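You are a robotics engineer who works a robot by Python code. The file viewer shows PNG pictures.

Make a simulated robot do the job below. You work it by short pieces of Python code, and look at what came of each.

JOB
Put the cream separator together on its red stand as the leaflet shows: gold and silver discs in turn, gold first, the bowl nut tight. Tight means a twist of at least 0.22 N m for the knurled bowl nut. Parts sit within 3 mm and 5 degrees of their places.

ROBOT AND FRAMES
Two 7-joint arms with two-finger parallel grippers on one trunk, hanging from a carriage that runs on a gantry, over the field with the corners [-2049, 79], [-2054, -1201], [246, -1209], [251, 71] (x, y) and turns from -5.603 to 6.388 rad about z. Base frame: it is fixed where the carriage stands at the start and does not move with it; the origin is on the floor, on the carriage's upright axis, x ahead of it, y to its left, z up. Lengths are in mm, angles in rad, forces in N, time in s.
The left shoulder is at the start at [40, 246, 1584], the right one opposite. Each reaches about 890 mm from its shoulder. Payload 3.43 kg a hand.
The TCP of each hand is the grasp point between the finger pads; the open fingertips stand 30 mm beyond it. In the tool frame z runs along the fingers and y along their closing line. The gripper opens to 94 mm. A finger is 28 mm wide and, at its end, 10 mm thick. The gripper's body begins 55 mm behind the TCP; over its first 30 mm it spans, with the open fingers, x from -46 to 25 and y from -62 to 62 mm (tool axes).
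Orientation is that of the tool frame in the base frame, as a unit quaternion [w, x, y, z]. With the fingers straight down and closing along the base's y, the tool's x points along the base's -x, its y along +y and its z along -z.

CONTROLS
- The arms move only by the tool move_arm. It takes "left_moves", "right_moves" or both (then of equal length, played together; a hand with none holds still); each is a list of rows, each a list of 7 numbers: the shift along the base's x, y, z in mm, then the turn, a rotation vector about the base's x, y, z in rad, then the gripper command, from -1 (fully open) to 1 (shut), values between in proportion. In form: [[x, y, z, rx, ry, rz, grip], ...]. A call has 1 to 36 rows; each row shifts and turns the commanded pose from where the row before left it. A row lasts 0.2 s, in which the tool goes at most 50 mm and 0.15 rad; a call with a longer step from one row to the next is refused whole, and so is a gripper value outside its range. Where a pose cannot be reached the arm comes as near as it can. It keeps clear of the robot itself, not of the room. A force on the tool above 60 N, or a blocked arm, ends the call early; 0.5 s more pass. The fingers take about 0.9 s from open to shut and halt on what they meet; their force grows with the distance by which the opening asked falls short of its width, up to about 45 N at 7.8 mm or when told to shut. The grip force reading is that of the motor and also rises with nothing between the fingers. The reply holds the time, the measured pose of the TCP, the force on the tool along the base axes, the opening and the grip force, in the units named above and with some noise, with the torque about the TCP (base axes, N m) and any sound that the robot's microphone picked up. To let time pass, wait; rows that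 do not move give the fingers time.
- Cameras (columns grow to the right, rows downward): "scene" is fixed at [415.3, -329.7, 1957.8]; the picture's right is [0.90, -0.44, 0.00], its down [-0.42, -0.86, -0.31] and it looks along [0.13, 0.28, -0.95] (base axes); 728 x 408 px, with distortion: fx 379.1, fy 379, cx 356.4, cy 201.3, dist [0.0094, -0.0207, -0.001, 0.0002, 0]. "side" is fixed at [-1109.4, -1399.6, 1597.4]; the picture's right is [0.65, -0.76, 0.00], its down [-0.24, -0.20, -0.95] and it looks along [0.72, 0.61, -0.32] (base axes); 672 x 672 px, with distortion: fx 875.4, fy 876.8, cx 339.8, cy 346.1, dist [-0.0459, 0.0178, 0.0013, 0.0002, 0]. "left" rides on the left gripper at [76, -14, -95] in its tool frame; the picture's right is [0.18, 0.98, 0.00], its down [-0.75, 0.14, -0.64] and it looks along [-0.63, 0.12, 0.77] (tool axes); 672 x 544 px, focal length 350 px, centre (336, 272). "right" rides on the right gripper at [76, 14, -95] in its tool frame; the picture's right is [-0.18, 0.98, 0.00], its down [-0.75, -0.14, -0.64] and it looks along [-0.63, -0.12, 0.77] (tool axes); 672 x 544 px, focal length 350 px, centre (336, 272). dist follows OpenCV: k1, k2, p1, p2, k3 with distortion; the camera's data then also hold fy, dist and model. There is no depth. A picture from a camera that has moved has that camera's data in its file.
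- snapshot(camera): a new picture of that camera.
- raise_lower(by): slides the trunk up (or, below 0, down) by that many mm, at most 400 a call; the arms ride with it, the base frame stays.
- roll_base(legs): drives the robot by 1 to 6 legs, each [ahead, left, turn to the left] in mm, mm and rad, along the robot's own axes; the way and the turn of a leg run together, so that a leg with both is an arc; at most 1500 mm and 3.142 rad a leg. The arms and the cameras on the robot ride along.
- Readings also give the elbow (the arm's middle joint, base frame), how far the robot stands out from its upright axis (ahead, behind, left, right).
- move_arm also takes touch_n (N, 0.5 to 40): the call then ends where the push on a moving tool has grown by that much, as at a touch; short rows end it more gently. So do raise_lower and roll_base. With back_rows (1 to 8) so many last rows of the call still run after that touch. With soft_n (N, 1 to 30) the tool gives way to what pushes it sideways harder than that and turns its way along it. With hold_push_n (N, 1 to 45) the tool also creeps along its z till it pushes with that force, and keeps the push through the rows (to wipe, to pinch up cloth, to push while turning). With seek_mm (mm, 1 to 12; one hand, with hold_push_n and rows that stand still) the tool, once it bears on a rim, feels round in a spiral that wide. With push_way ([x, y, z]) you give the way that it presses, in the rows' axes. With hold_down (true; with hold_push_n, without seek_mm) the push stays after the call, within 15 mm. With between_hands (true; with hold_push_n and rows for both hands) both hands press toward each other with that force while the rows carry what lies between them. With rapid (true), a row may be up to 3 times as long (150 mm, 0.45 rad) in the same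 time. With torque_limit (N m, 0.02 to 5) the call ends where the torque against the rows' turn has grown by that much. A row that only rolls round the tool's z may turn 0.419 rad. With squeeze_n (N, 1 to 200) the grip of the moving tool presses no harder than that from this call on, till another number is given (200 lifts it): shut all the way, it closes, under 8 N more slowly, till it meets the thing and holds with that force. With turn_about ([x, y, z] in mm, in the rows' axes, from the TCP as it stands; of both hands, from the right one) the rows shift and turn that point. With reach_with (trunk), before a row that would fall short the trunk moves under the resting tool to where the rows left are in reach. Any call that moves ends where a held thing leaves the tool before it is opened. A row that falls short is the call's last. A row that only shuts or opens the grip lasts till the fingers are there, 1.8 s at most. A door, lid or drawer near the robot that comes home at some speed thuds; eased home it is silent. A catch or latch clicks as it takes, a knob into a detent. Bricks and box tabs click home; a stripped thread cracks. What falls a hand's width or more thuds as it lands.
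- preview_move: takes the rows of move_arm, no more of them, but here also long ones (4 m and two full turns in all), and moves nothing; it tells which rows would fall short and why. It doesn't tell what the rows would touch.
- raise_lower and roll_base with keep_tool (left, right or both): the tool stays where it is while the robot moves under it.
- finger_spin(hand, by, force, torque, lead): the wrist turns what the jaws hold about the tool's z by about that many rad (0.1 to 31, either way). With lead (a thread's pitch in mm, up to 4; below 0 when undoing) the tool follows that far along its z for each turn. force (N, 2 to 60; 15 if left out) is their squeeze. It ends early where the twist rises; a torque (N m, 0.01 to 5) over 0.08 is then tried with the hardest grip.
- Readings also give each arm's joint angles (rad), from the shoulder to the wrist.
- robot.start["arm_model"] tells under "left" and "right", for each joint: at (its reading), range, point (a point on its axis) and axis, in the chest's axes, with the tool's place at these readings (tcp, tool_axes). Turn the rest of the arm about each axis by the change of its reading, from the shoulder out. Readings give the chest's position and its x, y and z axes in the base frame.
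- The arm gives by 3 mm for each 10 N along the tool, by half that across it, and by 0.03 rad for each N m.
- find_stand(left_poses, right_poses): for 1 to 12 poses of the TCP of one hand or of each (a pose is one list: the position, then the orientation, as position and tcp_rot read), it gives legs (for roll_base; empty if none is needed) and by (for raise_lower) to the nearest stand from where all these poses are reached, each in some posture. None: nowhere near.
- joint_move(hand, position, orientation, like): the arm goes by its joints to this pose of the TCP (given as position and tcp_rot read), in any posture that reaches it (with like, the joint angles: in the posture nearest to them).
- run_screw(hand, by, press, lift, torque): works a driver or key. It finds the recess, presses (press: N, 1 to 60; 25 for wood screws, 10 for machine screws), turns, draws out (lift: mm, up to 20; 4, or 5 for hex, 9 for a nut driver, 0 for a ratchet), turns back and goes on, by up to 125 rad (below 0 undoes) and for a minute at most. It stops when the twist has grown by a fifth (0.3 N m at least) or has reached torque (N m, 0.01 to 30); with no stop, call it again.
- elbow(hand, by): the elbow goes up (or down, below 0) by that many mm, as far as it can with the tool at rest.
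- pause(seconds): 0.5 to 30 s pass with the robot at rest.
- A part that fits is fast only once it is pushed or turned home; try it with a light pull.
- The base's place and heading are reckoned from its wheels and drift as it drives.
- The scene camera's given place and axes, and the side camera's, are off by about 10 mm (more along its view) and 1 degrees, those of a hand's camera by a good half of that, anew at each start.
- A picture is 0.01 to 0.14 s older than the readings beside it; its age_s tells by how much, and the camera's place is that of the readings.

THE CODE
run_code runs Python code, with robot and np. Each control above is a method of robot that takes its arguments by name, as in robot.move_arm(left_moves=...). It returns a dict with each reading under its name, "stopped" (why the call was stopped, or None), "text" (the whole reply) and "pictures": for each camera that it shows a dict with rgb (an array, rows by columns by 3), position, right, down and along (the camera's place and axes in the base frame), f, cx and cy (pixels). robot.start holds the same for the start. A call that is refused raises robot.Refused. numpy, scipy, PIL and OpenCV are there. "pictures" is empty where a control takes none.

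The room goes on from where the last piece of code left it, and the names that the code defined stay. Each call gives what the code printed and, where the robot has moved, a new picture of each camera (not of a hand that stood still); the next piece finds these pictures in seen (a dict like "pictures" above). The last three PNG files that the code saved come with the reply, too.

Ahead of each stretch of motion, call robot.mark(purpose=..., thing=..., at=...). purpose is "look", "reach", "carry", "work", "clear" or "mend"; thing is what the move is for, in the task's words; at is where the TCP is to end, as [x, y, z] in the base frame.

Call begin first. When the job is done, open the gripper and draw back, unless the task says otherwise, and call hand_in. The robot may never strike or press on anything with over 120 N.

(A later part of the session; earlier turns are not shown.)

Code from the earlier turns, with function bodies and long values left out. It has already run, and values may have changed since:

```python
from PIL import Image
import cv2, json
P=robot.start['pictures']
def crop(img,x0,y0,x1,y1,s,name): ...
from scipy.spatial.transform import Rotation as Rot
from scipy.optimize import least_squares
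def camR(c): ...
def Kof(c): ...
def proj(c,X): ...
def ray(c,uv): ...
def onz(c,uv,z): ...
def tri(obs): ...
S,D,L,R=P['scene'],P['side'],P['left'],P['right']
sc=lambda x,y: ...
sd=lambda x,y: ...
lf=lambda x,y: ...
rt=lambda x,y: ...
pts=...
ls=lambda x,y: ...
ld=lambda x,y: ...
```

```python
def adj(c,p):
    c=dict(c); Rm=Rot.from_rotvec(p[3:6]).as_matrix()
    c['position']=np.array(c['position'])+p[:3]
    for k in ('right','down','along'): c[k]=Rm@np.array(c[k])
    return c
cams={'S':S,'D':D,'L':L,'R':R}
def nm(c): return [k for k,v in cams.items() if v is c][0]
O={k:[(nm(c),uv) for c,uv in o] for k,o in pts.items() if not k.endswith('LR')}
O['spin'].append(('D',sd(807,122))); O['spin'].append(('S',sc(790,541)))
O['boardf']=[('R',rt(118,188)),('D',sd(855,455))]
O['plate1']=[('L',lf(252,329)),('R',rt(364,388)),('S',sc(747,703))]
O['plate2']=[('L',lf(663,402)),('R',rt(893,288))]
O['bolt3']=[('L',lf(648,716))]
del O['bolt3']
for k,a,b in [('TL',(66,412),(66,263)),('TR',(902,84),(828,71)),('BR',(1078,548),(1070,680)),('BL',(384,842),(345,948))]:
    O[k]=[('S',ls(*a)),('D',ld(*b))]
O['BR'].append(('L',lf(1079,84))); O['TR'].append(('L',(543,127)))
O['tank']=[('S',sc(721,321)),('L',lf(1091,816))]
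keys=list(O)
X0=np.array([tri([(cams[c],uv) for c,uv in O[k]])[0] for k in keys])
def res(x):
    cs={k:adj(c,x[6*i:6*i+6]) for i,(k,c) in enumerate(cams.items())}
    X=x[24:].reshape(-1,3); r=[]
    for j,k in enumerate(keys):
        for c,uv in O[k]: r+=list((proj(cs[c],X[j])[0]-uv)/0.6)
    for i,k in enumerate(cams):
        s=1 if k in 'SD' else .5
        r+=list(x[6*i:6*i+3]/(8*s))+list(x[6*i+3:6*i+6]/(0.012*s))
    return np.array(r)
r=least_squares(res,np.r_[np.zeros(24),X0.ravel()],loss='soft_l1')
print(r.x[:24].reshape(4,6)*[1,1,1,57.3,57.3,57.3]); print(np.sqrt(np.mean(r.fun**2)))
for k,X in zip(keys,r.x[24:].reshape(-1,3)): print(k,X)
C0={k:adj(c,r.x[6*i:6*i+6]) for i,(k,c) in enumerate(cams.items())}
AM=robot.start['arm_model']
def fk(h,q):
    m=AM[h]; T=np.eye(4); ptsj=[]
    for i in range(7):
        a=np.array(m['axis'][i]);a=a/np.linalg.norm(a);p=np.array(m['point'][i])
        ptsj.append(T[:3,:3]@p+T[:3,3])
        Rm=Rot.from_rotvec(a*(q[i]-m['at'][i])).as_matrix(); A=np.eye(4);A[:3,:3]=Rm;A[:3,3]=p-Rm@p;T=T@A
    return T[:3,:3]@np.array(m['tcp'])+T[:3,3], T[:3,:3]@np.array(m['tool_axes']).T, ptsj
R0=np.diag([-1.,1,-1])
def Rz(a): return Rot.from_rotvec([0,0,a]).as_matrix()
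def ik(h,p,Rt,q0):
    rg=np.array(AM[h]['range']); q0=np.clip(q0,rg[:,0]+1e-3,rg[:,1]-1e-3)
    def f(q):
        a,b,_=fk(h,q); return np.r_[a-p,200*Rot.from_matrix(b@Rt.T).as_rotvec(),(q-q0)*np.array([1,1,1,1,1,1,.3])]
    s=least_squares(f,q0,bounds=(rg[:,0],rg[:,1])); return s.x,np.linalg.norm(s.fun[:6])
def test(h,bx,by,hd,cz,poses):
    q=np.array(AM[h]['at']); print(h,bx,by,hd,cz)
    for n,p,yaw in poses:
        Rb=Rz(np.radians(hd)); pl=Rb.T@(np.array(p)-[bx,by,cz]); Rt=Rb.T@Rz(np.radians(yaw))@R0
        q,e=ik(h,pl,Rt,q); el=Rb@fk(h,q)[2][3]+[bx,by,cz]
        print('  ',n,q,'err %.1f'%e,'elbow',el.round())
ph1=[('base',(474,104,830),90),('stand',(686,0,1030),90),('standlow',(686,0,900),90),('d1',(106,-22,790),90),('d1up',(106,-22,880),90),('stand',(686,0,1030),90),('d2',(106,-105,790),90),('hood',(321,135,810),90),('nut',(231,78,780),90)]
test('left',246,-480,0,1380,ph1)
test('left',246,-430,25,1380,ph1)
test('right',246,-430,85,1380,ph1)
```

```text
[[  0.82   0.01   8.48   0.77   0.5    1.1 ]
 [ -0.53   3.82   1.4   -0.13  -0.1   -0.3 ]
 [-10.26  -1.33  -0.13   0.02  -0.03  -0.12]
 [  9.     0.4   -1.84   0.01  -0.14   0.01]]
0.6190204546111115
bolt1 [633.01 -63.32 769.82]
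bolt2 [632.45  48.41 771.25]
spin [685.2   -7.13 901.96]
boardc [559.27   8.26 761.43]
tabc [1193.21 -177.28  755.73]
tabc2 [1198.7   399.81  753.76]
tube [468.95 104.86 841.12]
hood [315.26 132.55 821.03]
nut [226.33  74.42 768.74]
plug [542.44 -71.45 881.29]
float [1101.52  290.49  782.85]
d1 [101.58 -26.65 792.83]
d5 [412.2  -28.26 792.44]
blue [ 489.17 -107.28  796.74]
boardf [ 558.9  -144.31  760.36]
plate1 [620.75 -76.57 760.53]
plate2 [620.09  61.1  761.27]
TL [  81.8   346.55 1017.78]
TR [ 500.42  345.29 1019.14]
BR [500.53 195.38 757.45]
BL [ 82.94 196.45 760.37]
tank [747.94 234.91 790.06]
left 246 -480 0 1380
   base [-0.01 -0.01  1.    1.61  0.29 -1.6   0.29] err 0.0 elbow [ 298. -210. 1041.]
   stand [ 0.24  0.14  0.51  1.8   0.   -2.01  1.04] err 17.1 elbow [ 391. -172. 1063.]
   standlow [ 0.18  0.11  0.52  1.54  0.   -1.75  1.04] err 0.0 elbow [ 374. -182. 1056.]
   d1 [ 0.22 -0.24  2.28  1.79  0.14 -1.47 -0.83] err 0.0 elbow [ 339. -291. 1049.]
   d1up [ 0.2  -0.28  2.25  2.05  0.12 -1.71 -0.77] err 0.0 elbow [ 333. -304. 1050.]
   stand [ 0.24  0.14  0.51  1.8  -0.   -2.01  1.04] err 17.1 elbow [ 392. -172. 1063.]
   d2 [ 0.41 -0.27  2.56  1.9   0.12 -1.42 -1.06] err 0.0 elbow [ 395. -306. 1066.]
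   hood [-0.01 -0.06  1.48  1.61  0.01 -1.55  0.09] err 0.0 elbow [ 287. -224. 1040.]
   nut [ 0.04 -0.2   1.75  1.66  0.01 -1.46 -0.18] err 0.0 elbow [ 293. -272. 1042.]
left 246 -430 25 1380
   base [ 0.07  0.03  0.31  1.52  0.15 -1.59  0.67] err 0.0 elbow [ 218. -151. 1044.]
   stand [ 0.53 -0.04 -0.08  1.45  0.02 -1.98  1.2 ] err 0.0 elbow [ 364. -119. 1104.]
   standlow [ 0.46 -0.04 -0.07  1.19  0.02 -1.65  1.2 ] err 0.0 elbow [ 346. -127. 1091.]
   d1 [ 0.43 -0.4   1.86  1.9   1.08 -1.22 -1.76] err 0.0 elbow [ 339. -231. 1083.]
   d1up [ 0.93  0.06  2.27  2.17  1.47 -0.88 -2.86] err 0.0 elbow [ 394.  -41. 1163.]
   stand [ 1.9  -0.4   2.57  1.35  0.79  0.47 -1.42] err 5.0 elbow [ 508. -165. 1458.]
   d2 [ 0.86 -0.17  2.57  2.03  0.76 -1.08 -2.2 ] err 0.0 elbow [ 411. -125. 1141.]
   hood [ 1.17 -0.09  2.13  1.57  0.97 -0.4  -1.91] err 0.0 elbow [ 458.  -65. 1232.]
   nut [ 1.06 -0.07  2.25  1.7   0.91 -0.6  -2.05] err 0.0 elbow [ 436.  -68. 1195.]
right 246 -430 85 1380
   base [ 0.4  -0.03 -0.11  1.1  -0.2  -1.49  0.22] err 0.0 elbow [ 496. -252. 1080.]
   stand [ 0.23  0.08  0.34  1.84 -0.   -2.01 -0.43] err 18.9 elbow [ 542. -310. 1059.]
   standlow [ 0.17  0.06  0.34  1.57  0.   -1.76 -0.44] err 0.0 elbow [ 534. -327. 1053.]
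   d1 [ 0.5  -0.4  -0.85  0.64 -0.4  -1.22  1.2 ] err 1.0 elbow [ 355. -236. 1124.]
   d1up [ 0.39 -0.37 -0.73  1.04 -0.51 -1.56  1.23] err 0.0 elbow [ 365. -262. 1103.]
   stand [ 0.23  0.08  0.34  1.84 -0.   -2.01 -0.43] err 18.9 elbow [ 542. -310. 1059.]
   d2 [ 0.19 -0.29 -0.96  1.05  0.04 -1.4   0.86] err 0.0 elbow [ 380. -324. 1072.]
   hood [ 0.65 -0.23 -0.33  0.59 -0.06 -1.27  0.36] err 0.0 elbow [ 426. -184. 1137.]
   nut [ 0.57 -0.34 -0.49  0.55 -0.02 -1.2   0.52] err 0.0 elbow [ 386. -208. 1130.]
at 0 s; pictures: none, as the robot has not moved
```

```python
print('shelf post',*tri([(C0['S'],(586,273)),(C0['D'],(593,356))]))
print('shelf post2',*tri([(C0['S'],(647,243)),(C0['D'],(628,337))]))
def q2R(q): return Rot.from_quat([q[1],q[2],q[3],q[0]]).as_matrix()
def R2q(Rm):
    q=Rot.from_matrix(Rm).as_quat(); return [q[3],q[0],q[1],q[2]]
def prev(h,bx,by,hd,cz,poses,cur=None):
    cur=cur or robot.start
    p=np.array(cur[h+'_position']);Rc=q2R(cur[h+'_tcp_rot']);rows=[]
    Rb=Rz(np.radians(hd))
    for n,pp,yaw in poses:
        pl=Rb.T@(np.array(pp)-[bx,by,cz])+np.array(cur['chest position']); Rt=Rb.T@Rz(np.radians(yaw))@R0
        rows.append(list(pl-p)+list(Rot.from_matrix(Rt@Rc.T).as_rotvec())+[-1]); p,Rc=pl,Rt
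    return robot.preview_move(**{h+'_moves':rows})
ph=[('base',(469,105,830),80),('stand',(685,-7,1030),30),('standlow',(685,-7,900),30),('stand',(685,-7,1030),30),('d1up',(102,-27,860),60),('d1',(102,-27,790),60),('d2',(102,-107,790),60),('d2',(102,-107,860),60),('stand',(685,-7,1030),30),('nut',(226,74,780),60)]
for c in [(246,-480,30,1430),(246,-480,15,1430),(200,-480,15,1430),(246,-520,25,1430)]:
    r=prev('left',*c,ph); print(c,r['text'] if isinstance(r,dict) else r)
print(r.keys())
```

```text
shelf post [1085.78 -468.18  816.79] [-0.95 -0.48  1.07 -0.35]
shelf post2 [1308.38 -473.54  818.12] [-0.19 -0.09  0.22 -0.09]
(246, -480, 30, 1430) left hand would fall short: row 5, 6, 7, 8, 9 (row 5: the arm would meet the robot's body; short by 244.0 mm and 0.227 rad; another posture of the arm reaches the last pose; with reach_with the robot looks for a place from which the rows are in reach)
(246, -480, 15, 1430) left hand would fall short: row 5, 6, 7, 8, 9 (row 5: the arm would meet the robot's body; short by 606.0 mm and 0.524 rad; another posture of the arm reaches the last pose; with reach_with the robot looks for a place from which the rows are in reach)
(200, -480, 15, 1430) left hand would fall short: row 5, 6, 7, 8, 9 (row 5: the arm would meet the robot's body; short by 460.0 mm and 0.401 rad; another posture of the arm reaches the last pose; with reach_with the robot looks for a place from which the rows are in reach)
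(246, -520, 25, 1430) left hand would fall short: row 5, 6, 7, 8, 9 (row 5: the arm would meet the robot's body; short by 488.0 mm and 0.419 rad; another posture of the arm reaches the last pose; with reach_with the robot looks for a place from which the rows are in reach)
dict_keys(['stopped', 'text', 'left hand would fall short', 'pictures'])
at 0 s; pictures: scene, side
```

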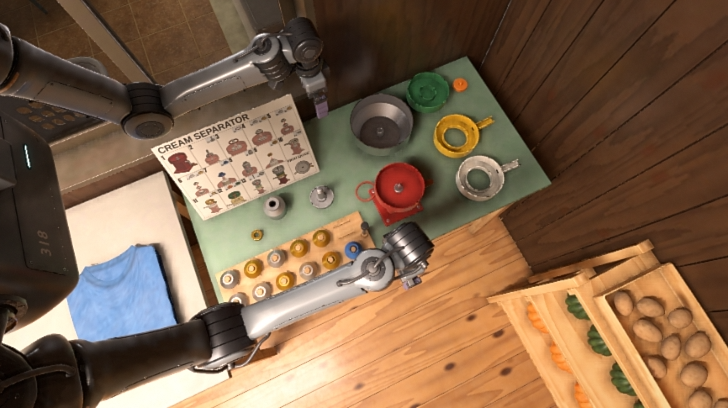

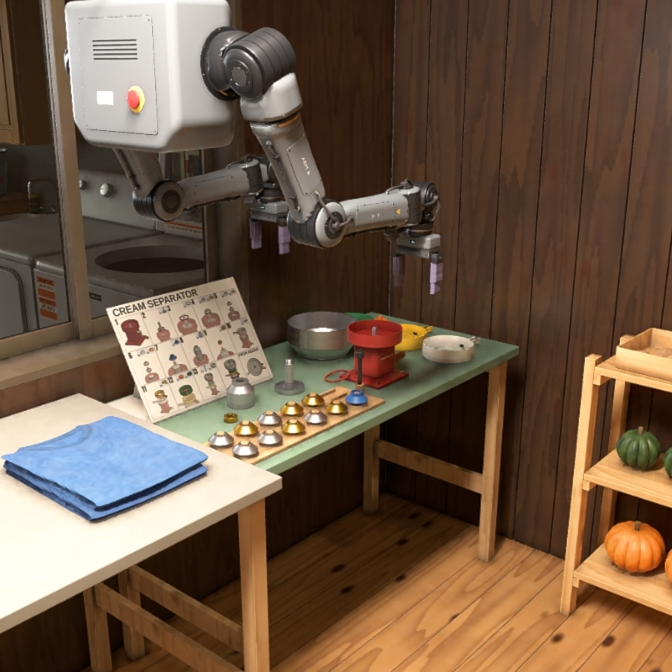

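```python
import time
t=time.time()
def mk(y0,ys,yd):
    return [('base',(469,105,830),y0),('stand',(685,-7,1030),ys),('standlow',(685,-7,900),ys),('stand',(685,-7,1030),ys),('d1up',(102,-27,880),yd),('d1',(102,-27,790),yd),('d2',(102,-107,790),yd),('d2',(102,-107,880),yd),('stand',(685,-7,1030),ys),('nutu',(226,74,880),yd),('nut',(226,74,780),yd)]
for c in [(246,-430,100,1430),(246,-430,90,1430),(246,-380,90,1430),(246,-400,110,1430),(200,-400,100,1430),(246,-350,80,1430)]:
    r=prev('right',*c,mk(80,60,90)); print('R',c,r['text'][:230])
for c in [(246,-520,40,1400),(246,-560,30,1400),(246,-600,20,1400),(150,-480,0,1430),(100,-400,0,1430),(246,-600,0,1430),(50,-350,0,1400)]:
    r=prev('left',*c,mk(80,30,60)); print('L',c,r['text'][:230])
print(time.time()-t)
```

```text
R (246, -430, 100, 1430) right hand would fall short: row 2, 3, 4, 5, 9, 10 (row 2: the arm would meet the robot's body; short by 100.0 mm and 0.122 rad; another posture of the arm reaches the last pose; with reach_with the robot looks for a place from wh
R (246, -430, 90, 1430) right hand would fall short: row 2, 3, 4, 5, 6, 7, 8, 9, 10, 11 (row 2: the arm would meet the robot's body; short by 68.0 mm and 0.07 rad; the last pose is in reach with the trunk moved by -100.0 mm; with reach_with the robot loo
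R (246, -380, 90, 1430) right hand would fall short: row 2, 3, 4, 5, 6, 7, 8, 9, 10 (row 2: the arm would meet the robot's body; short by 100.0 mm and 0.122 rad; another posture of the arm reaches the last pose; with reach_with the robot looks for a plac
R (246, -400, 110, 1430) right hand would fall short: row 2, 3, 4, 5, 9, 10 (row 2: the arm would meet the robot's body; short by 138.0 mm and 0.157 rad; another posture of the arm reaches the last pose; with reach_with the robot looks for a place from wh
R (200, -400, 100, 1430) right hand would fall short: row 2, 3, 4, 5, 9, 10 (row 2: the arm would meet the robot's body; short by 124.0 mm and 0.14 rad; another posture of the arm reaches the last pose; with reach_with the robot looks for a place from whi
R (246, -350, 80, 1430) right hand would fall short: row 2, 3, 4, 5, 6, 7, 8, 9, 10, 11 (row 2: the arm would meet the robot's body; short by 90.0 mm and 0.105 rad; the last pose is in reach with the trunk moved by -50.0 mm; with reach_with the robot loo
L (246, -520, 40, 1400) left hand would fall short: row 3, 5, 6, 7, 8, 9 (row 3: the arm is stretched; short by 21.0 mm and 0.0 rad; another posture of the arm reaches the last pose; with reach_with the robot looks for a place from which the rows are in 
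L (246, -560, 30, 1400) left hand would fall short: row 5, 6, 7, 8, 9, 10 (row 5: the arm would meet the robot's body; short by 520.0 mm and 0.454 rad; another posture of the arm reaches the last pose; with reach_with the robot looks for a place from whi
L (246, -600, 20, 1400) left hand would fall short: row 5, 6, 7, 8, 9, 10, 11 (row 5: the arm would meet the robot's body; short by 568.0 mm and 0.506 rad; another posture of the arm reaches the last pose; with reach_with the robot looks for a place from
L (150, -480, 0, 1430) left hand would fall short: row 5, 6, 7, 8, 9 (row 5: the arm would meet the robot's body; short by 532.0 mm and 0.454 rad; another posture of the arm reaches the last pose; with reach_with the robot looks for a place from which t
L (100, -400, 0, 1430) left hand would fall short: row 5, 6, 7, 8, 9, 10, 11 (row 5: the arm would meet the robot's body; short by 263.0 mm and 0.244 rad; another posture of the arm reaches the last pose; with reach_with the robot looks for a place from
L (246, -600, 0, 1430) left hand would fall short: row 2, 4, 5, 6, 7, 8, 9, 10, 11 (row 2: the arm would meet the robot's body; short by 53.0 mm and 0.14 rad; another posture of the arm reaches the last pose; with reach_with the robot looks for a place 
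L (50, -350, 0, 1400) left hand would fall short: row 5, 6, 7, 8, 9, 10, 11 (row 5: the arm would meet the robot's body; short by 137.0 mm and 0.122 rad; another posture of the arm reaches the last pose; with reach_with the robot looks for a place from
47.69246983528137
at 0 s; pictures: scene, side
```

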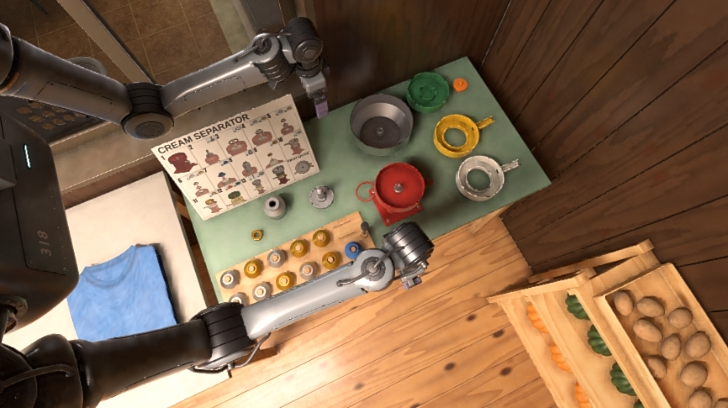

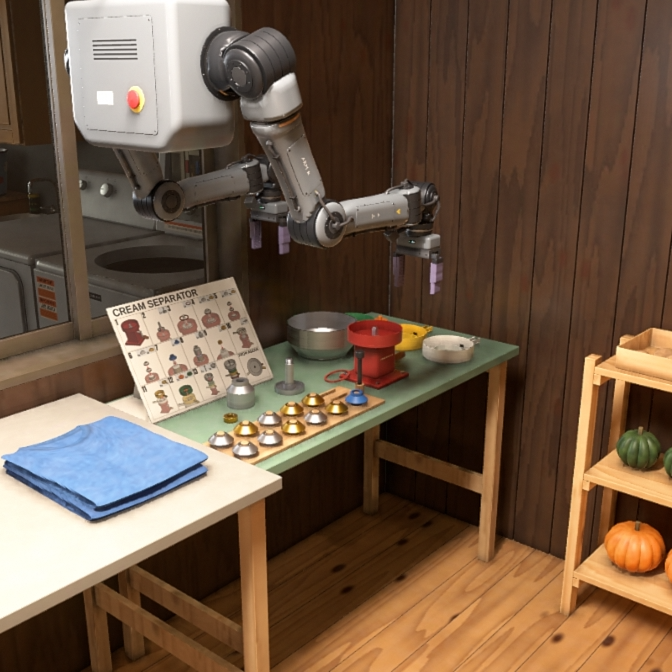

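```python
def mk(y0,ys,yd,zh=1030):
    return [('base',(469,105,830),y0),('stand',(685,-7,zh),ys),('standlow',(685,-7,900),ys),('stand',(685,-7,zh),ys),('mid',(450,-27,zh-30),yd),('d1',(102,-27,850),yd),('d1',(102,-27,790),yd),('d2',(102,-107,790),yd),('d2',(102,-107,850),yd),('stand',(685,-7,zh),ys),('nut',(226,74,780),yd)]
for c,ys in [((246,-400,100,1450),0),((246,-400,100,1430),0),((246,-380,105,1470),0),((246,-380,105,1490),20),((246,-430,100,1430),150)]:
    r=prev('right',*c,mk(80,ys,ys)); print('R',c,ys,r['text'][:230])
for c,ys,yd in [((246,-480,30,1450),0,0),((246,-480,20,1480),0,0),((200,-450,10,1500),0,0),((246,-450,20,1500),0,30),((246,-480,0,1520),0,0)]:
    r=prev('left',*c,mk(80,ys,yd)); print('L',c,r['text'][:230])
```

```text
R (246, -400, 100, 1450) 0 right hand would fall short: row 6, 7, 8 (row 6: the arm would meet the robot's body; short by 24.0 mm and 0.0 rad; another posture of the arm reaches the last pose; with reach_with the robot looks for a place from which the rows 
R (246, -400, 100, 1430) 0 right hand would fall short: row 2, 4, 6, 7, 8 (row 2: joint 6 at its end (1 is at the shoulder); short by 7.0 mm and 0.035 rad; another posture of the arm reaches the last pose; with reach_with the robot looks for a place from wh
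R (246, -380, 105, 1470) 0 right hand would fall short: row 7 (row 7: the arm would meet the robot's body; short by 40.0 mm and 0.0 rad; another posture of the arm reaches the last pose; with reach_with the robot looks for a place from which the rows are in
R (246, -380, 105, 1490) 20 right hand would fall short: row 6, 10, 11 (row 6: the arm would meet the robot's body; short by 21.0 mm and 0.0 rad; another posture of the arm reaches the last pose; with reach_with the robot looks for a place from which the row
R (246, -430, 100, 1430) 150 right hand would fall short: row 6 (row 6: the arm would meet the robot's body; short by 36.0 mm and 0.0 rad; another posture of the arm reaches the last pose; with reach_with the robot looks for a place from which the rows are in
L (246, -480, 30, 1450) left hand would fall short: row 5, 6, 7, 8, 9, 10 (row 5: the arm would meet the robot's body; short by 202.0 mm and 0.0 rad; another posture of the arm reaches the last pose; with reach_with the robot looks for a place from which
L (246, -480, 20, 1480) left hand would fall short: row 5, 6, 7, 8, 9, 10 (row 5: the arm would meet the robot's body; short by 211.0 mm and 0.0 rad; another posture of the arm reaches the last pose; with reach_with the robot looks for a place from which
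L (200, -450, 10, 1500) left hand would fall short: row 6, 7, 8, 9, 10, 11 (row 6: the arm would meet the robot's body; short by 308.0 mm and 0.0 rad; another posture of the arm reaches the last pose; with reach_with the robot looks for a place from whic
L (246, -450, 20, 1500) left hand would fall short: row 5, 6 (row 5: the arm would meet the robot's body; short by 165.0 mm and 0.367 rad; another posture of the arm reaches the last pose; with reach_with the robot looks for a place from which the rows a
L (246, -480, 0, 1520) left hand would fall short: row 5, 6, 7, 8, 9, 10 (row 5: the arm would meet the robot's body; short by 47.0 mm and 0.0 rad; another posture of the arm reaches the last pose; with reach_with the robot looks for a place from which
at 0 s; pictures: scene, side
```

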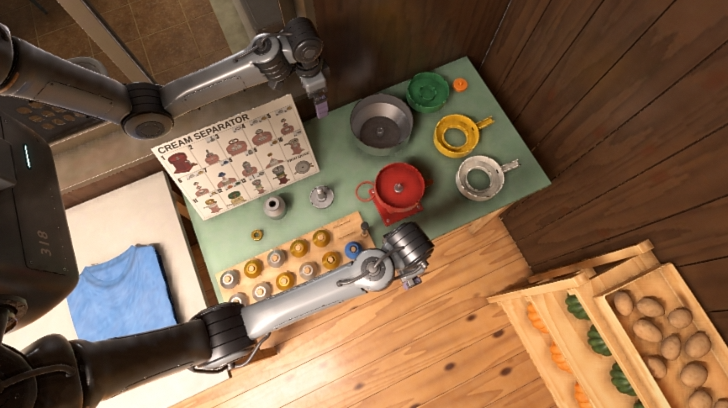

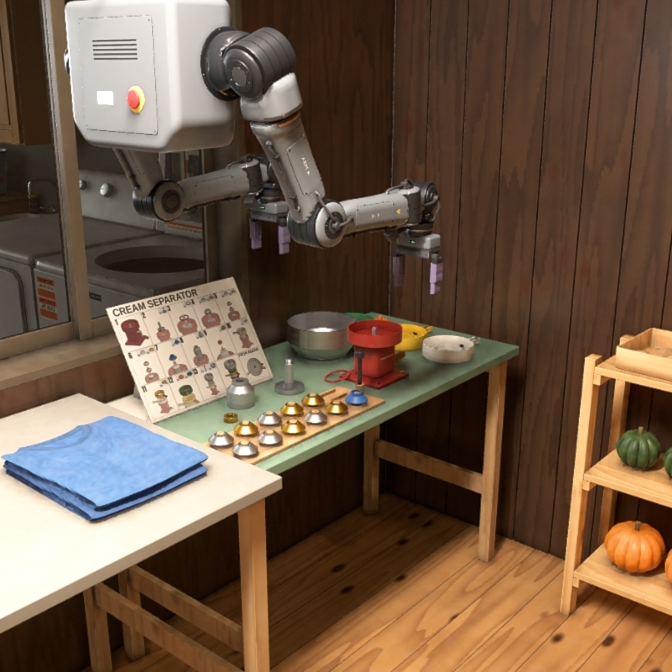

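```python
for c,ys in [((180,-400,100,1460),0),((200,-380,110,1470),0),((150,-400,95,1460),0),((120,-400,90,1460),0),((120,-380,90,1470),20),((150,-380,100,1480),30),((100,-350,80,1480),0)]:
    r=prev('right',*c,mk(80,ys,ys)); print('R',c,ys,r['text'][:200])
```

```text
R (180, -400, 100, 1460) 0 every row is in reach
R (200, -380, 110, 1470) 0 every row is in reach
R (150, -400, 95, 1460) 0 every row is in reach
R (120, -400, 90, 1460) 0 every row is in reach
R (120, -380, 90, 1470) 20 every row is in reach
R (150, -380, 100, 1480) 30 every row is in reach
R (100, -350, 80, 1480) 0 every row is in reach
at 0 s; pictures: scene, side
```

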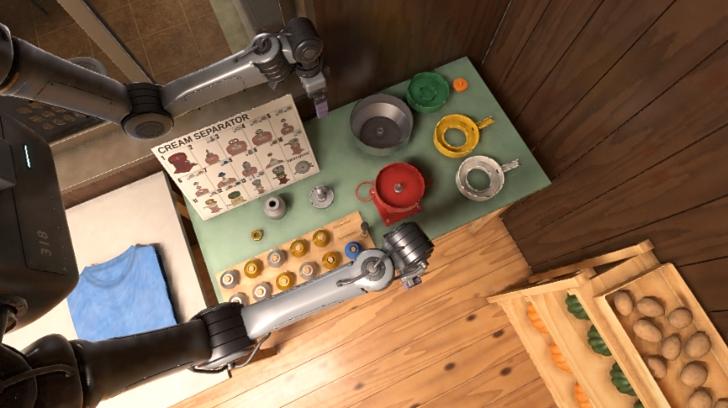

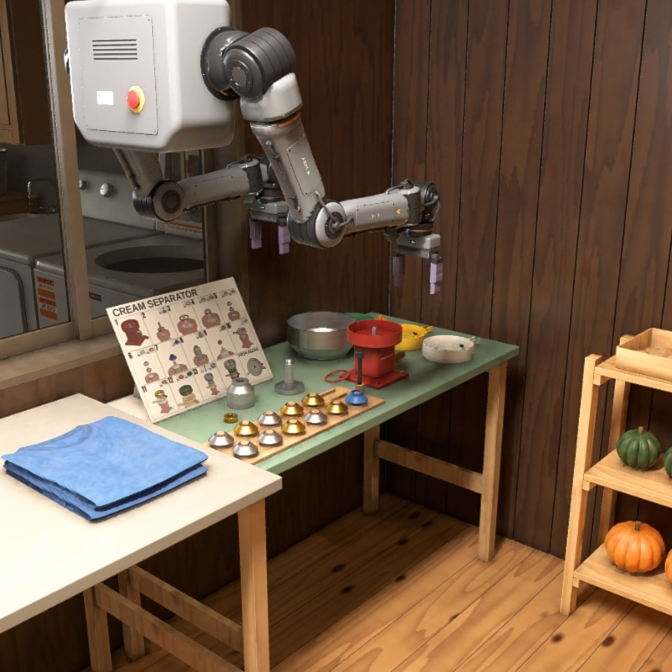

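```python
LOG=[]
def keep(r,tag,cam=None):
    global cur
    cur=r
    for k,v in r.get('pictures',{}).items():
        if cam is None or k==cam: LOG.append((tag,k,v,{a:b for a,b in r.items() if a not in('pictures','text')}))
    return r
robot.mark(purpose='reach',thing='bowl base',at=[395,174,1098])
r=robot.roll_base(legs=[[150,-380,0],[0,0,np.pi/2]]); print(r['text']); keep(r,'drive')
print(r['pictures'].keys())
```

```text
time: 6.3
left_position: [-92.0, 162.0, 1126.8]
left_tcp_rot: [-0.001, 0.713, -0.701, 0.0]
left_force: [-1.0, -0.9, -0.5]
left_wrist_torque: [0.02, 0.04, -0.03]
left_gripper_width: 93.8
left_grasp_force: 0.1
left_joint angles: [0.349, -0.005, -0.028, 1.417, 0.028, -1.766, 0.002]
left_elbow: [-96.3, -200.4, 1276.0]
right_position: [387.1, 178.8, 1098.8]
right_tcp_rot: [-0.001, 0.714, -0.7, 0.0]
right_force: [0.1, 0.4, 0.5]
right_wrist_torque: [-0.02, 0.02, -0.01]
right_gripper_width: 94.1
right_grasp_force: 0.1
right_joint angles: [0.374, -0.005, 0.045, 1.306, -0.215, -1.681, 0.173]
right_elbow: [392.2, -180.8, 1277.9]
trunk travel left (down, up): [-738.0, 43.0]
robot x, y, heading: [153.5, -375.0, 1.585]
stands out: [600.0, 94.0, 304.0, 306.0]
chest position: [152.5, -379.8, 1583.6]
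chest axes: [[-0.0183, 0.9998, 0.0], [-0.9998, -0.0183, 0.0001], [0.0001, 0.0, 1.0]]
dict_keys([])
at 6 s; pictures: scene, right, left, side
```

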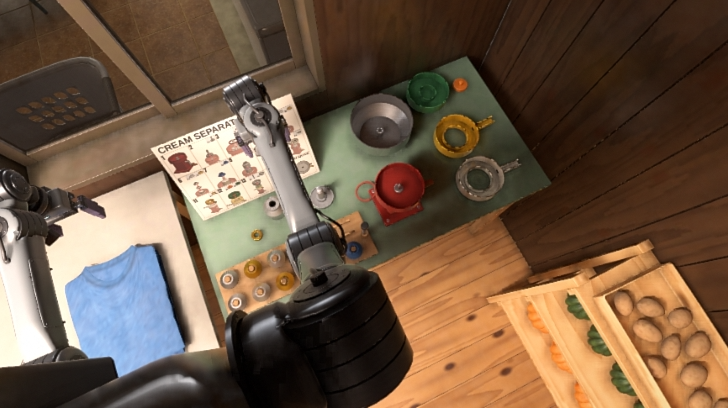

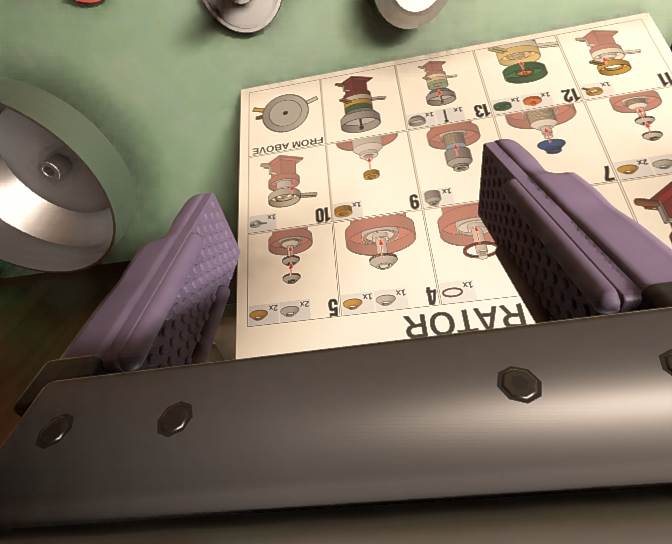

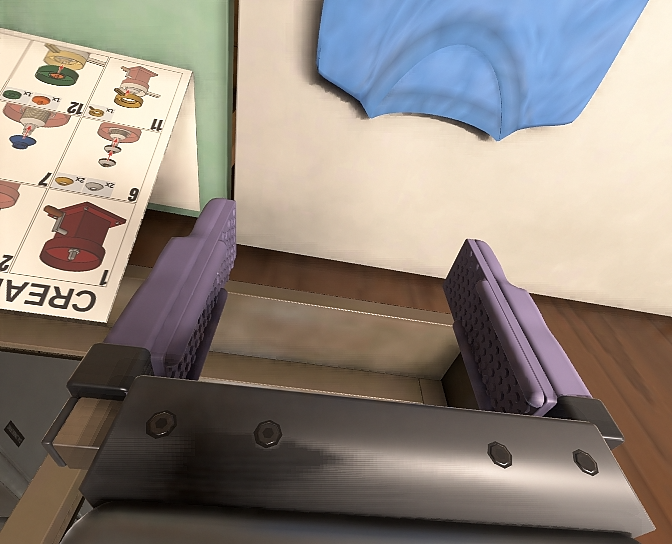

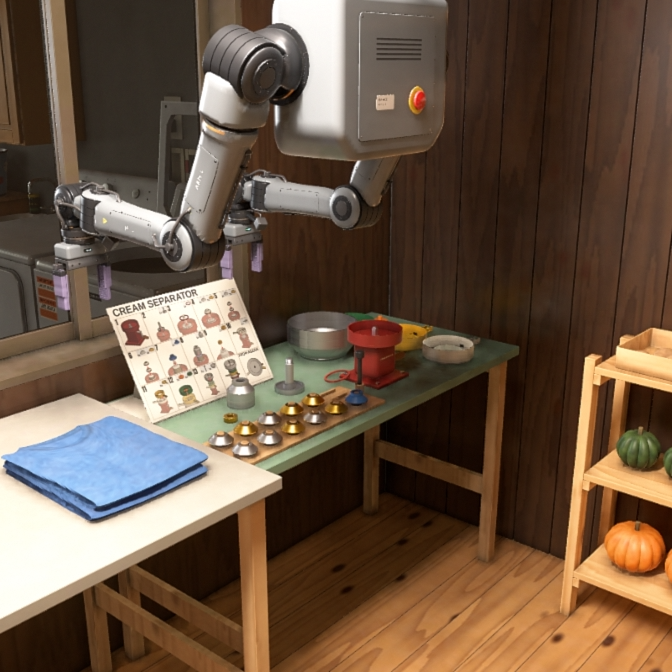

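```python
V={}
def snap(tag,cam='right',n=4):
    rs=[robot.snapshot(camera=cam) for _ in range(n)]
    ps=[r['pictures'][cam] for r in rs]
    c=dict(ps[-1]); c['rgb']=np.mean([p['rgb'].astype(float) for p in ps],0).round().astype(np.uint8)
    c['position']=np.mean([p['position'] for p in ps],0)
    Rm=Rot.from_matrix([camR(p).T for p in ps]).mean().as_matrix().T
    c['right'],c['down'],c['along']=Rm
    c['all']=[(p['position'],p['along']) for p in ps]; c['rs']=[{a:b for a,b in r.items() if a!='pictures'} for r in rs]
    V[tag]=c; return c
c=snap('r1'); print(c['all']); print(c['rs'][0])
snap('l1','left')
robot.mark(purpose='reach',thing='bowl base',at=[387,179,985])
r=robot.raise_lower(by=-114); print(r['text']); keep(r,'lower')
c=snap('r2'); print(c['all']); snap('l2','left')
Image.fromarray(V['r1']['rgb'][0:370,200:672]).rotate(180).resize((472*3,370*3),Image.LANCZOS).save('a.png')
Image.fromarray(V['r2']['rgb'][0:380,:]).rotate(180).resize((int(672*2.5),int(380*2.5)),Image.LANCZOS).save('b.png')
```

```text
[(array([ 373.3,  102.4, 1194. ]), array([ 0.11,  0.63, -0.77])), (array([ 373.3,  102.4, 1194. ]), array([ 0.11,  0.63, -0.77])), (array([ 373.3,  102.4, 1194. ]), array([ 0.11,  0.63, -0.77])), (array([ 373.3,  102.4, 1194. ]), array([ 0.11,  0.63, -0.77]))]
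{'stopped': None, 'text': 'taken', 'taken': ''}
time: 8.3
left_position: [-90.9, 161.8, 1012.9]
left_tcp_rot: [-0.001, 0.713, -0.701, 0.0]
left_force: [0.3, 0.4, 0.2]
left_wrist_torque: [0.02, 0.0, 0.0]
left_gripper_width: 93.8
left_grasp_force: 0.1
left_joint angles: [0.349, -0.007, -0.023, 1.417, 0.005, -1.766, 0.019]
left_elbow: [-91.7, -199.7, 1164.4]
right_position: [387.2, 178.8, 984.4]
right_tcp_rot: [0.0, 0.714, -0.7, 0.0]
right_force: [1.0, 0.4, 0.6]
right_wrist_torque: [0.02, 0.02, 0.01]
right_gripper_width: 94.1
right_grasp_force: 0.1
right_joint angles: [0.375, -0.007, 0.058, 1.304, -0.258, -1.681, 0.206]
right_elbow: [398.4, -182.8, 1169.5]
trunk travel left (down, up): [-624.0, 157.0]
robot x, y, heading: [153.4, -375.0, 1.585]
stands out: [600.0, 94.0, 304.0, 306.0]
chest position: [152.7, -379.0, 1471.6]
chest axes: [[-0.0178, 0.9998, 0.0001], [-0.9998, -0.0178, 0.0], [0.0, -0.0001, 1.0]]
[(array([ 374.3,  103.5, 1080.3]), array([ 0.11,  0.63, -0.77])), (array([ 374.3,  103.5, 1080.3]), array([ 0.11,  0.63, -0.77])), (array([ 374.3,  103.5, 1080.3]), array([ 0.11,  0.63, -0.77])), (array([ 374.3,  103.5, 1080.3]), array([ 0.11,  0.63, -0.77]))]
at 8 s; pictures: scene, right, left, side, a.png, b.png
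```

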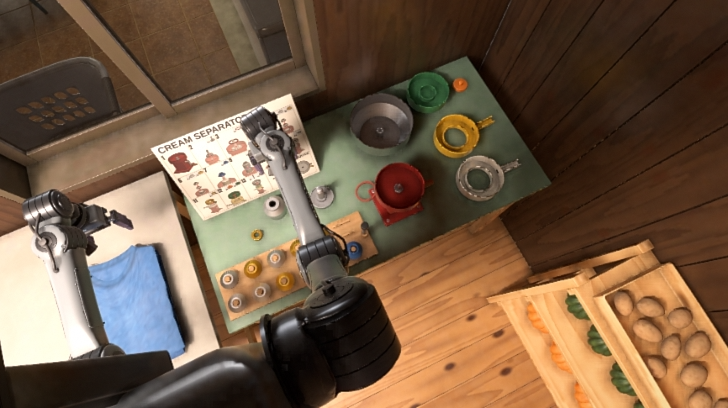

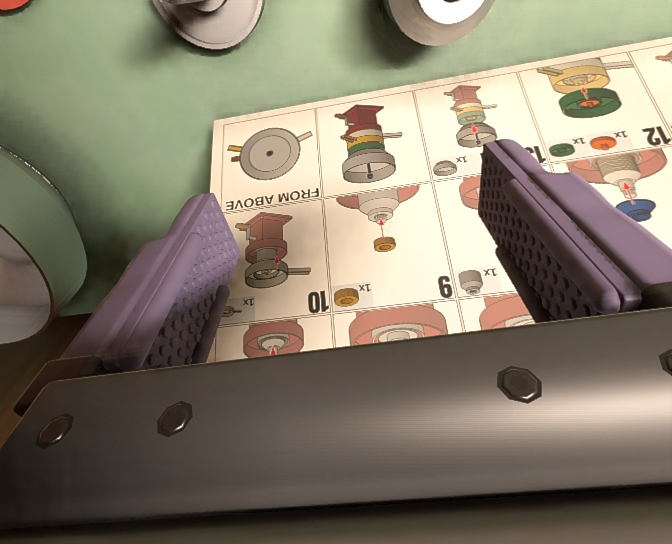

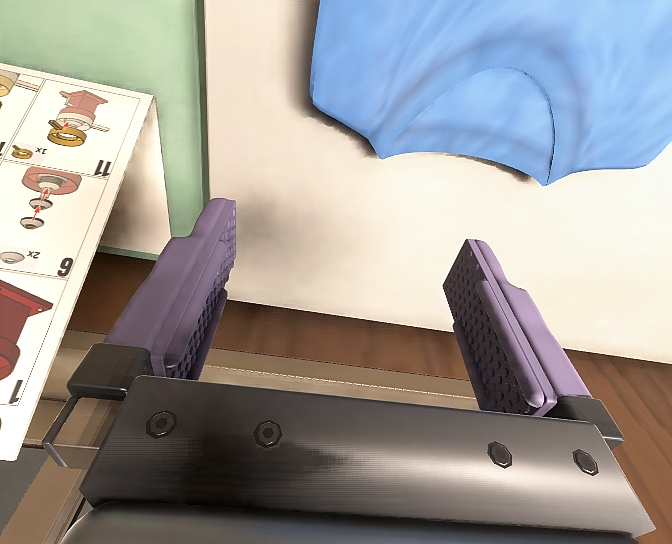

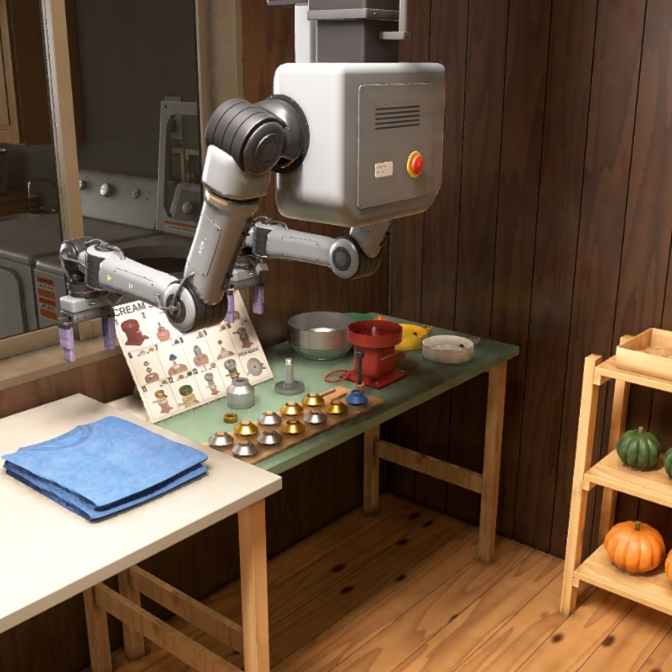

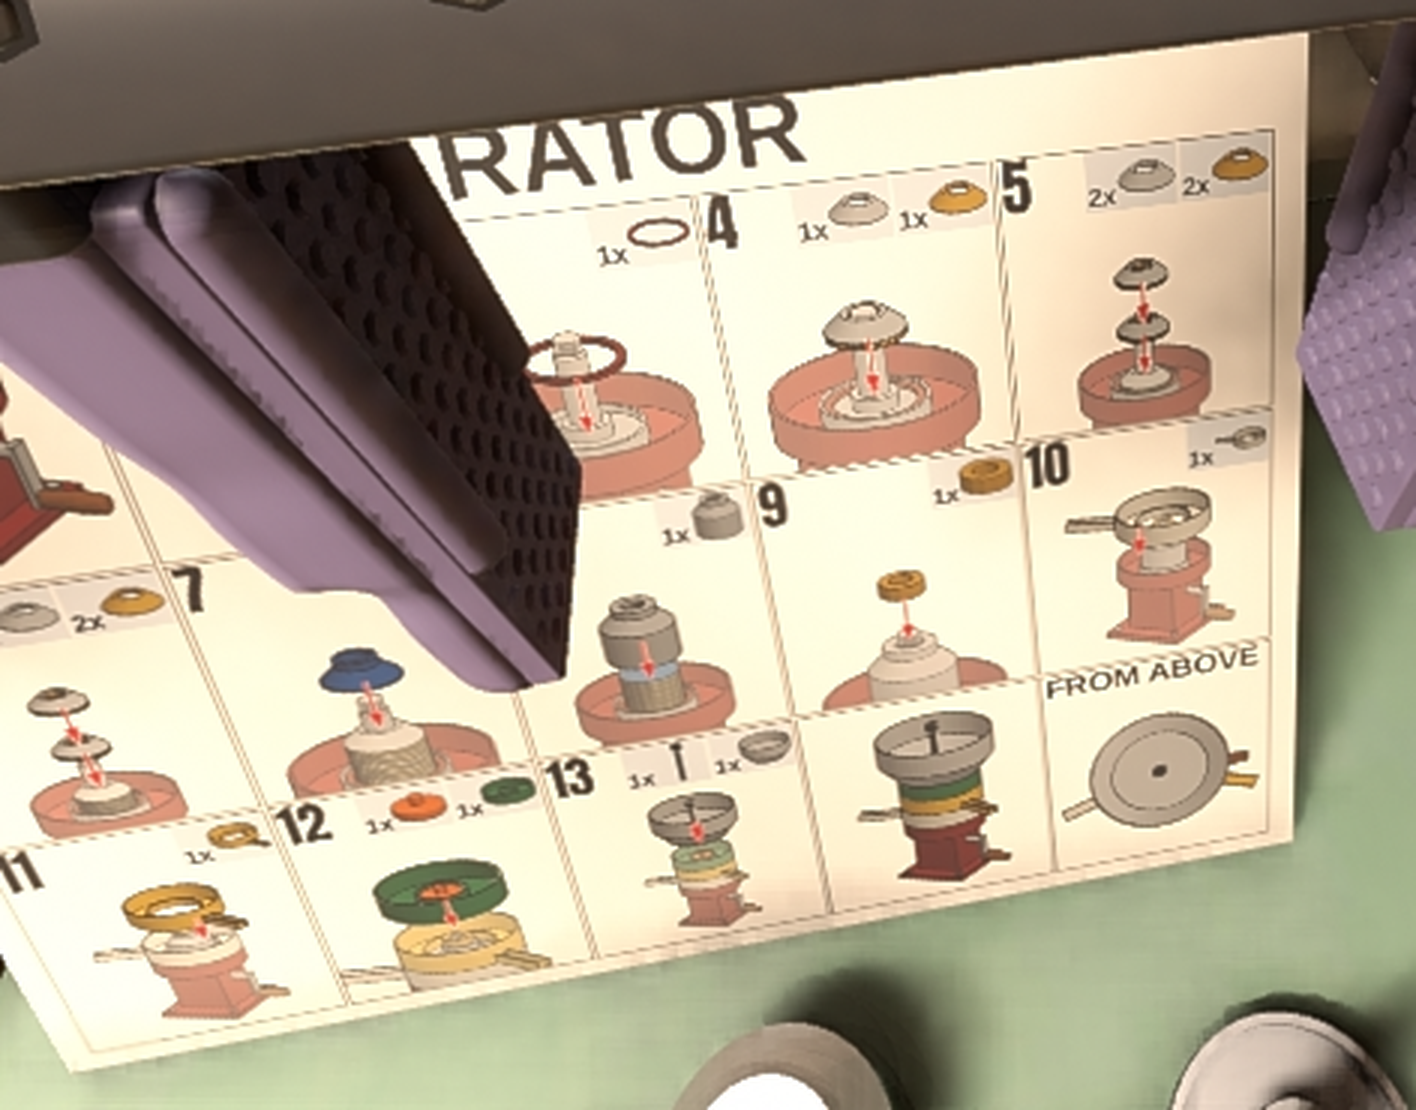

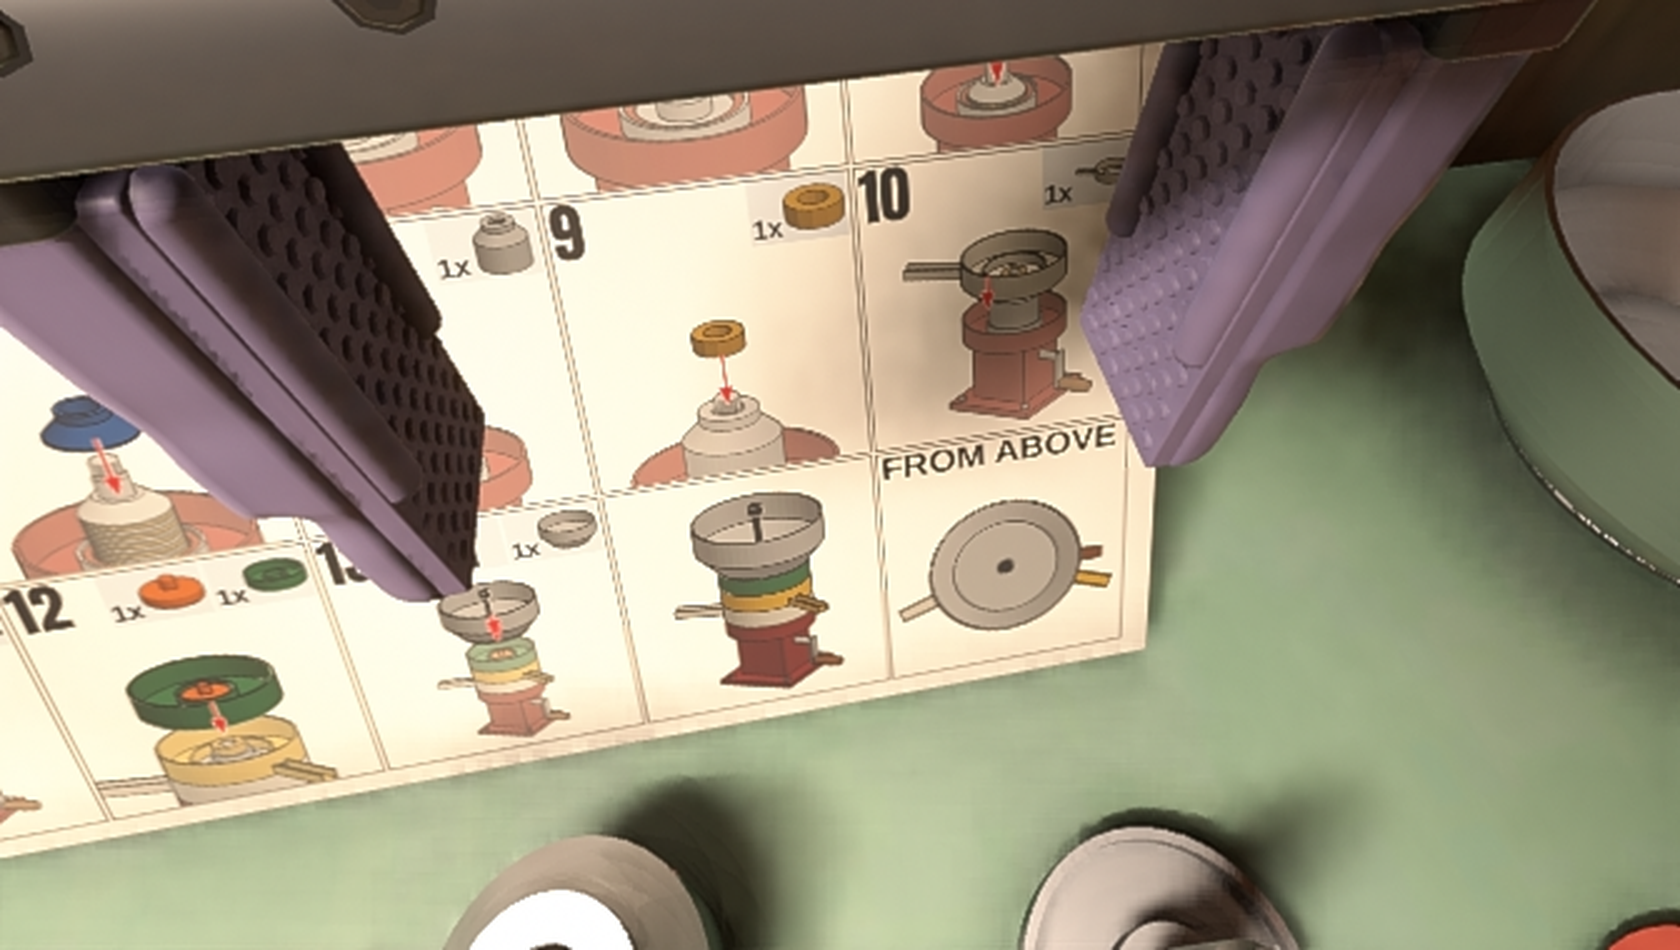

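```python
def zoom(c,x0,y0,x1,y1,s,name,rot=False,pts=None):
    img=c['rgb'] if isinstance(c,dict) else c
    im=cv2.resize(img[y0:y1,x0:x1],None,fx=s,fy=s,interpolation=cv2.INTER_CUBIC)
    if pts is not None:
        for p in np.atleast_2d(pts):
            cv2.circle(im,(int(round((p[0]-x0+.5)*s-.5)),int(round((p[1]-y0+.5)*s-.5))),1,(0,255,255),-1)
    if rot: im=im[::-1,::-1]
    if name: Image.fromarray(np.ascontiguousarray(im)).save(name)
    return im
zoom(V['r1'],240,195,510,330,6,'a.png',True)
zoom(V['r2'],215,90,420,215,7,'b.png',True)
zoom(V['l1'],0,20,200,330,4,'c.png',True)
```

```text
at 8 s; pictures: a.png, b.png, c.png
```

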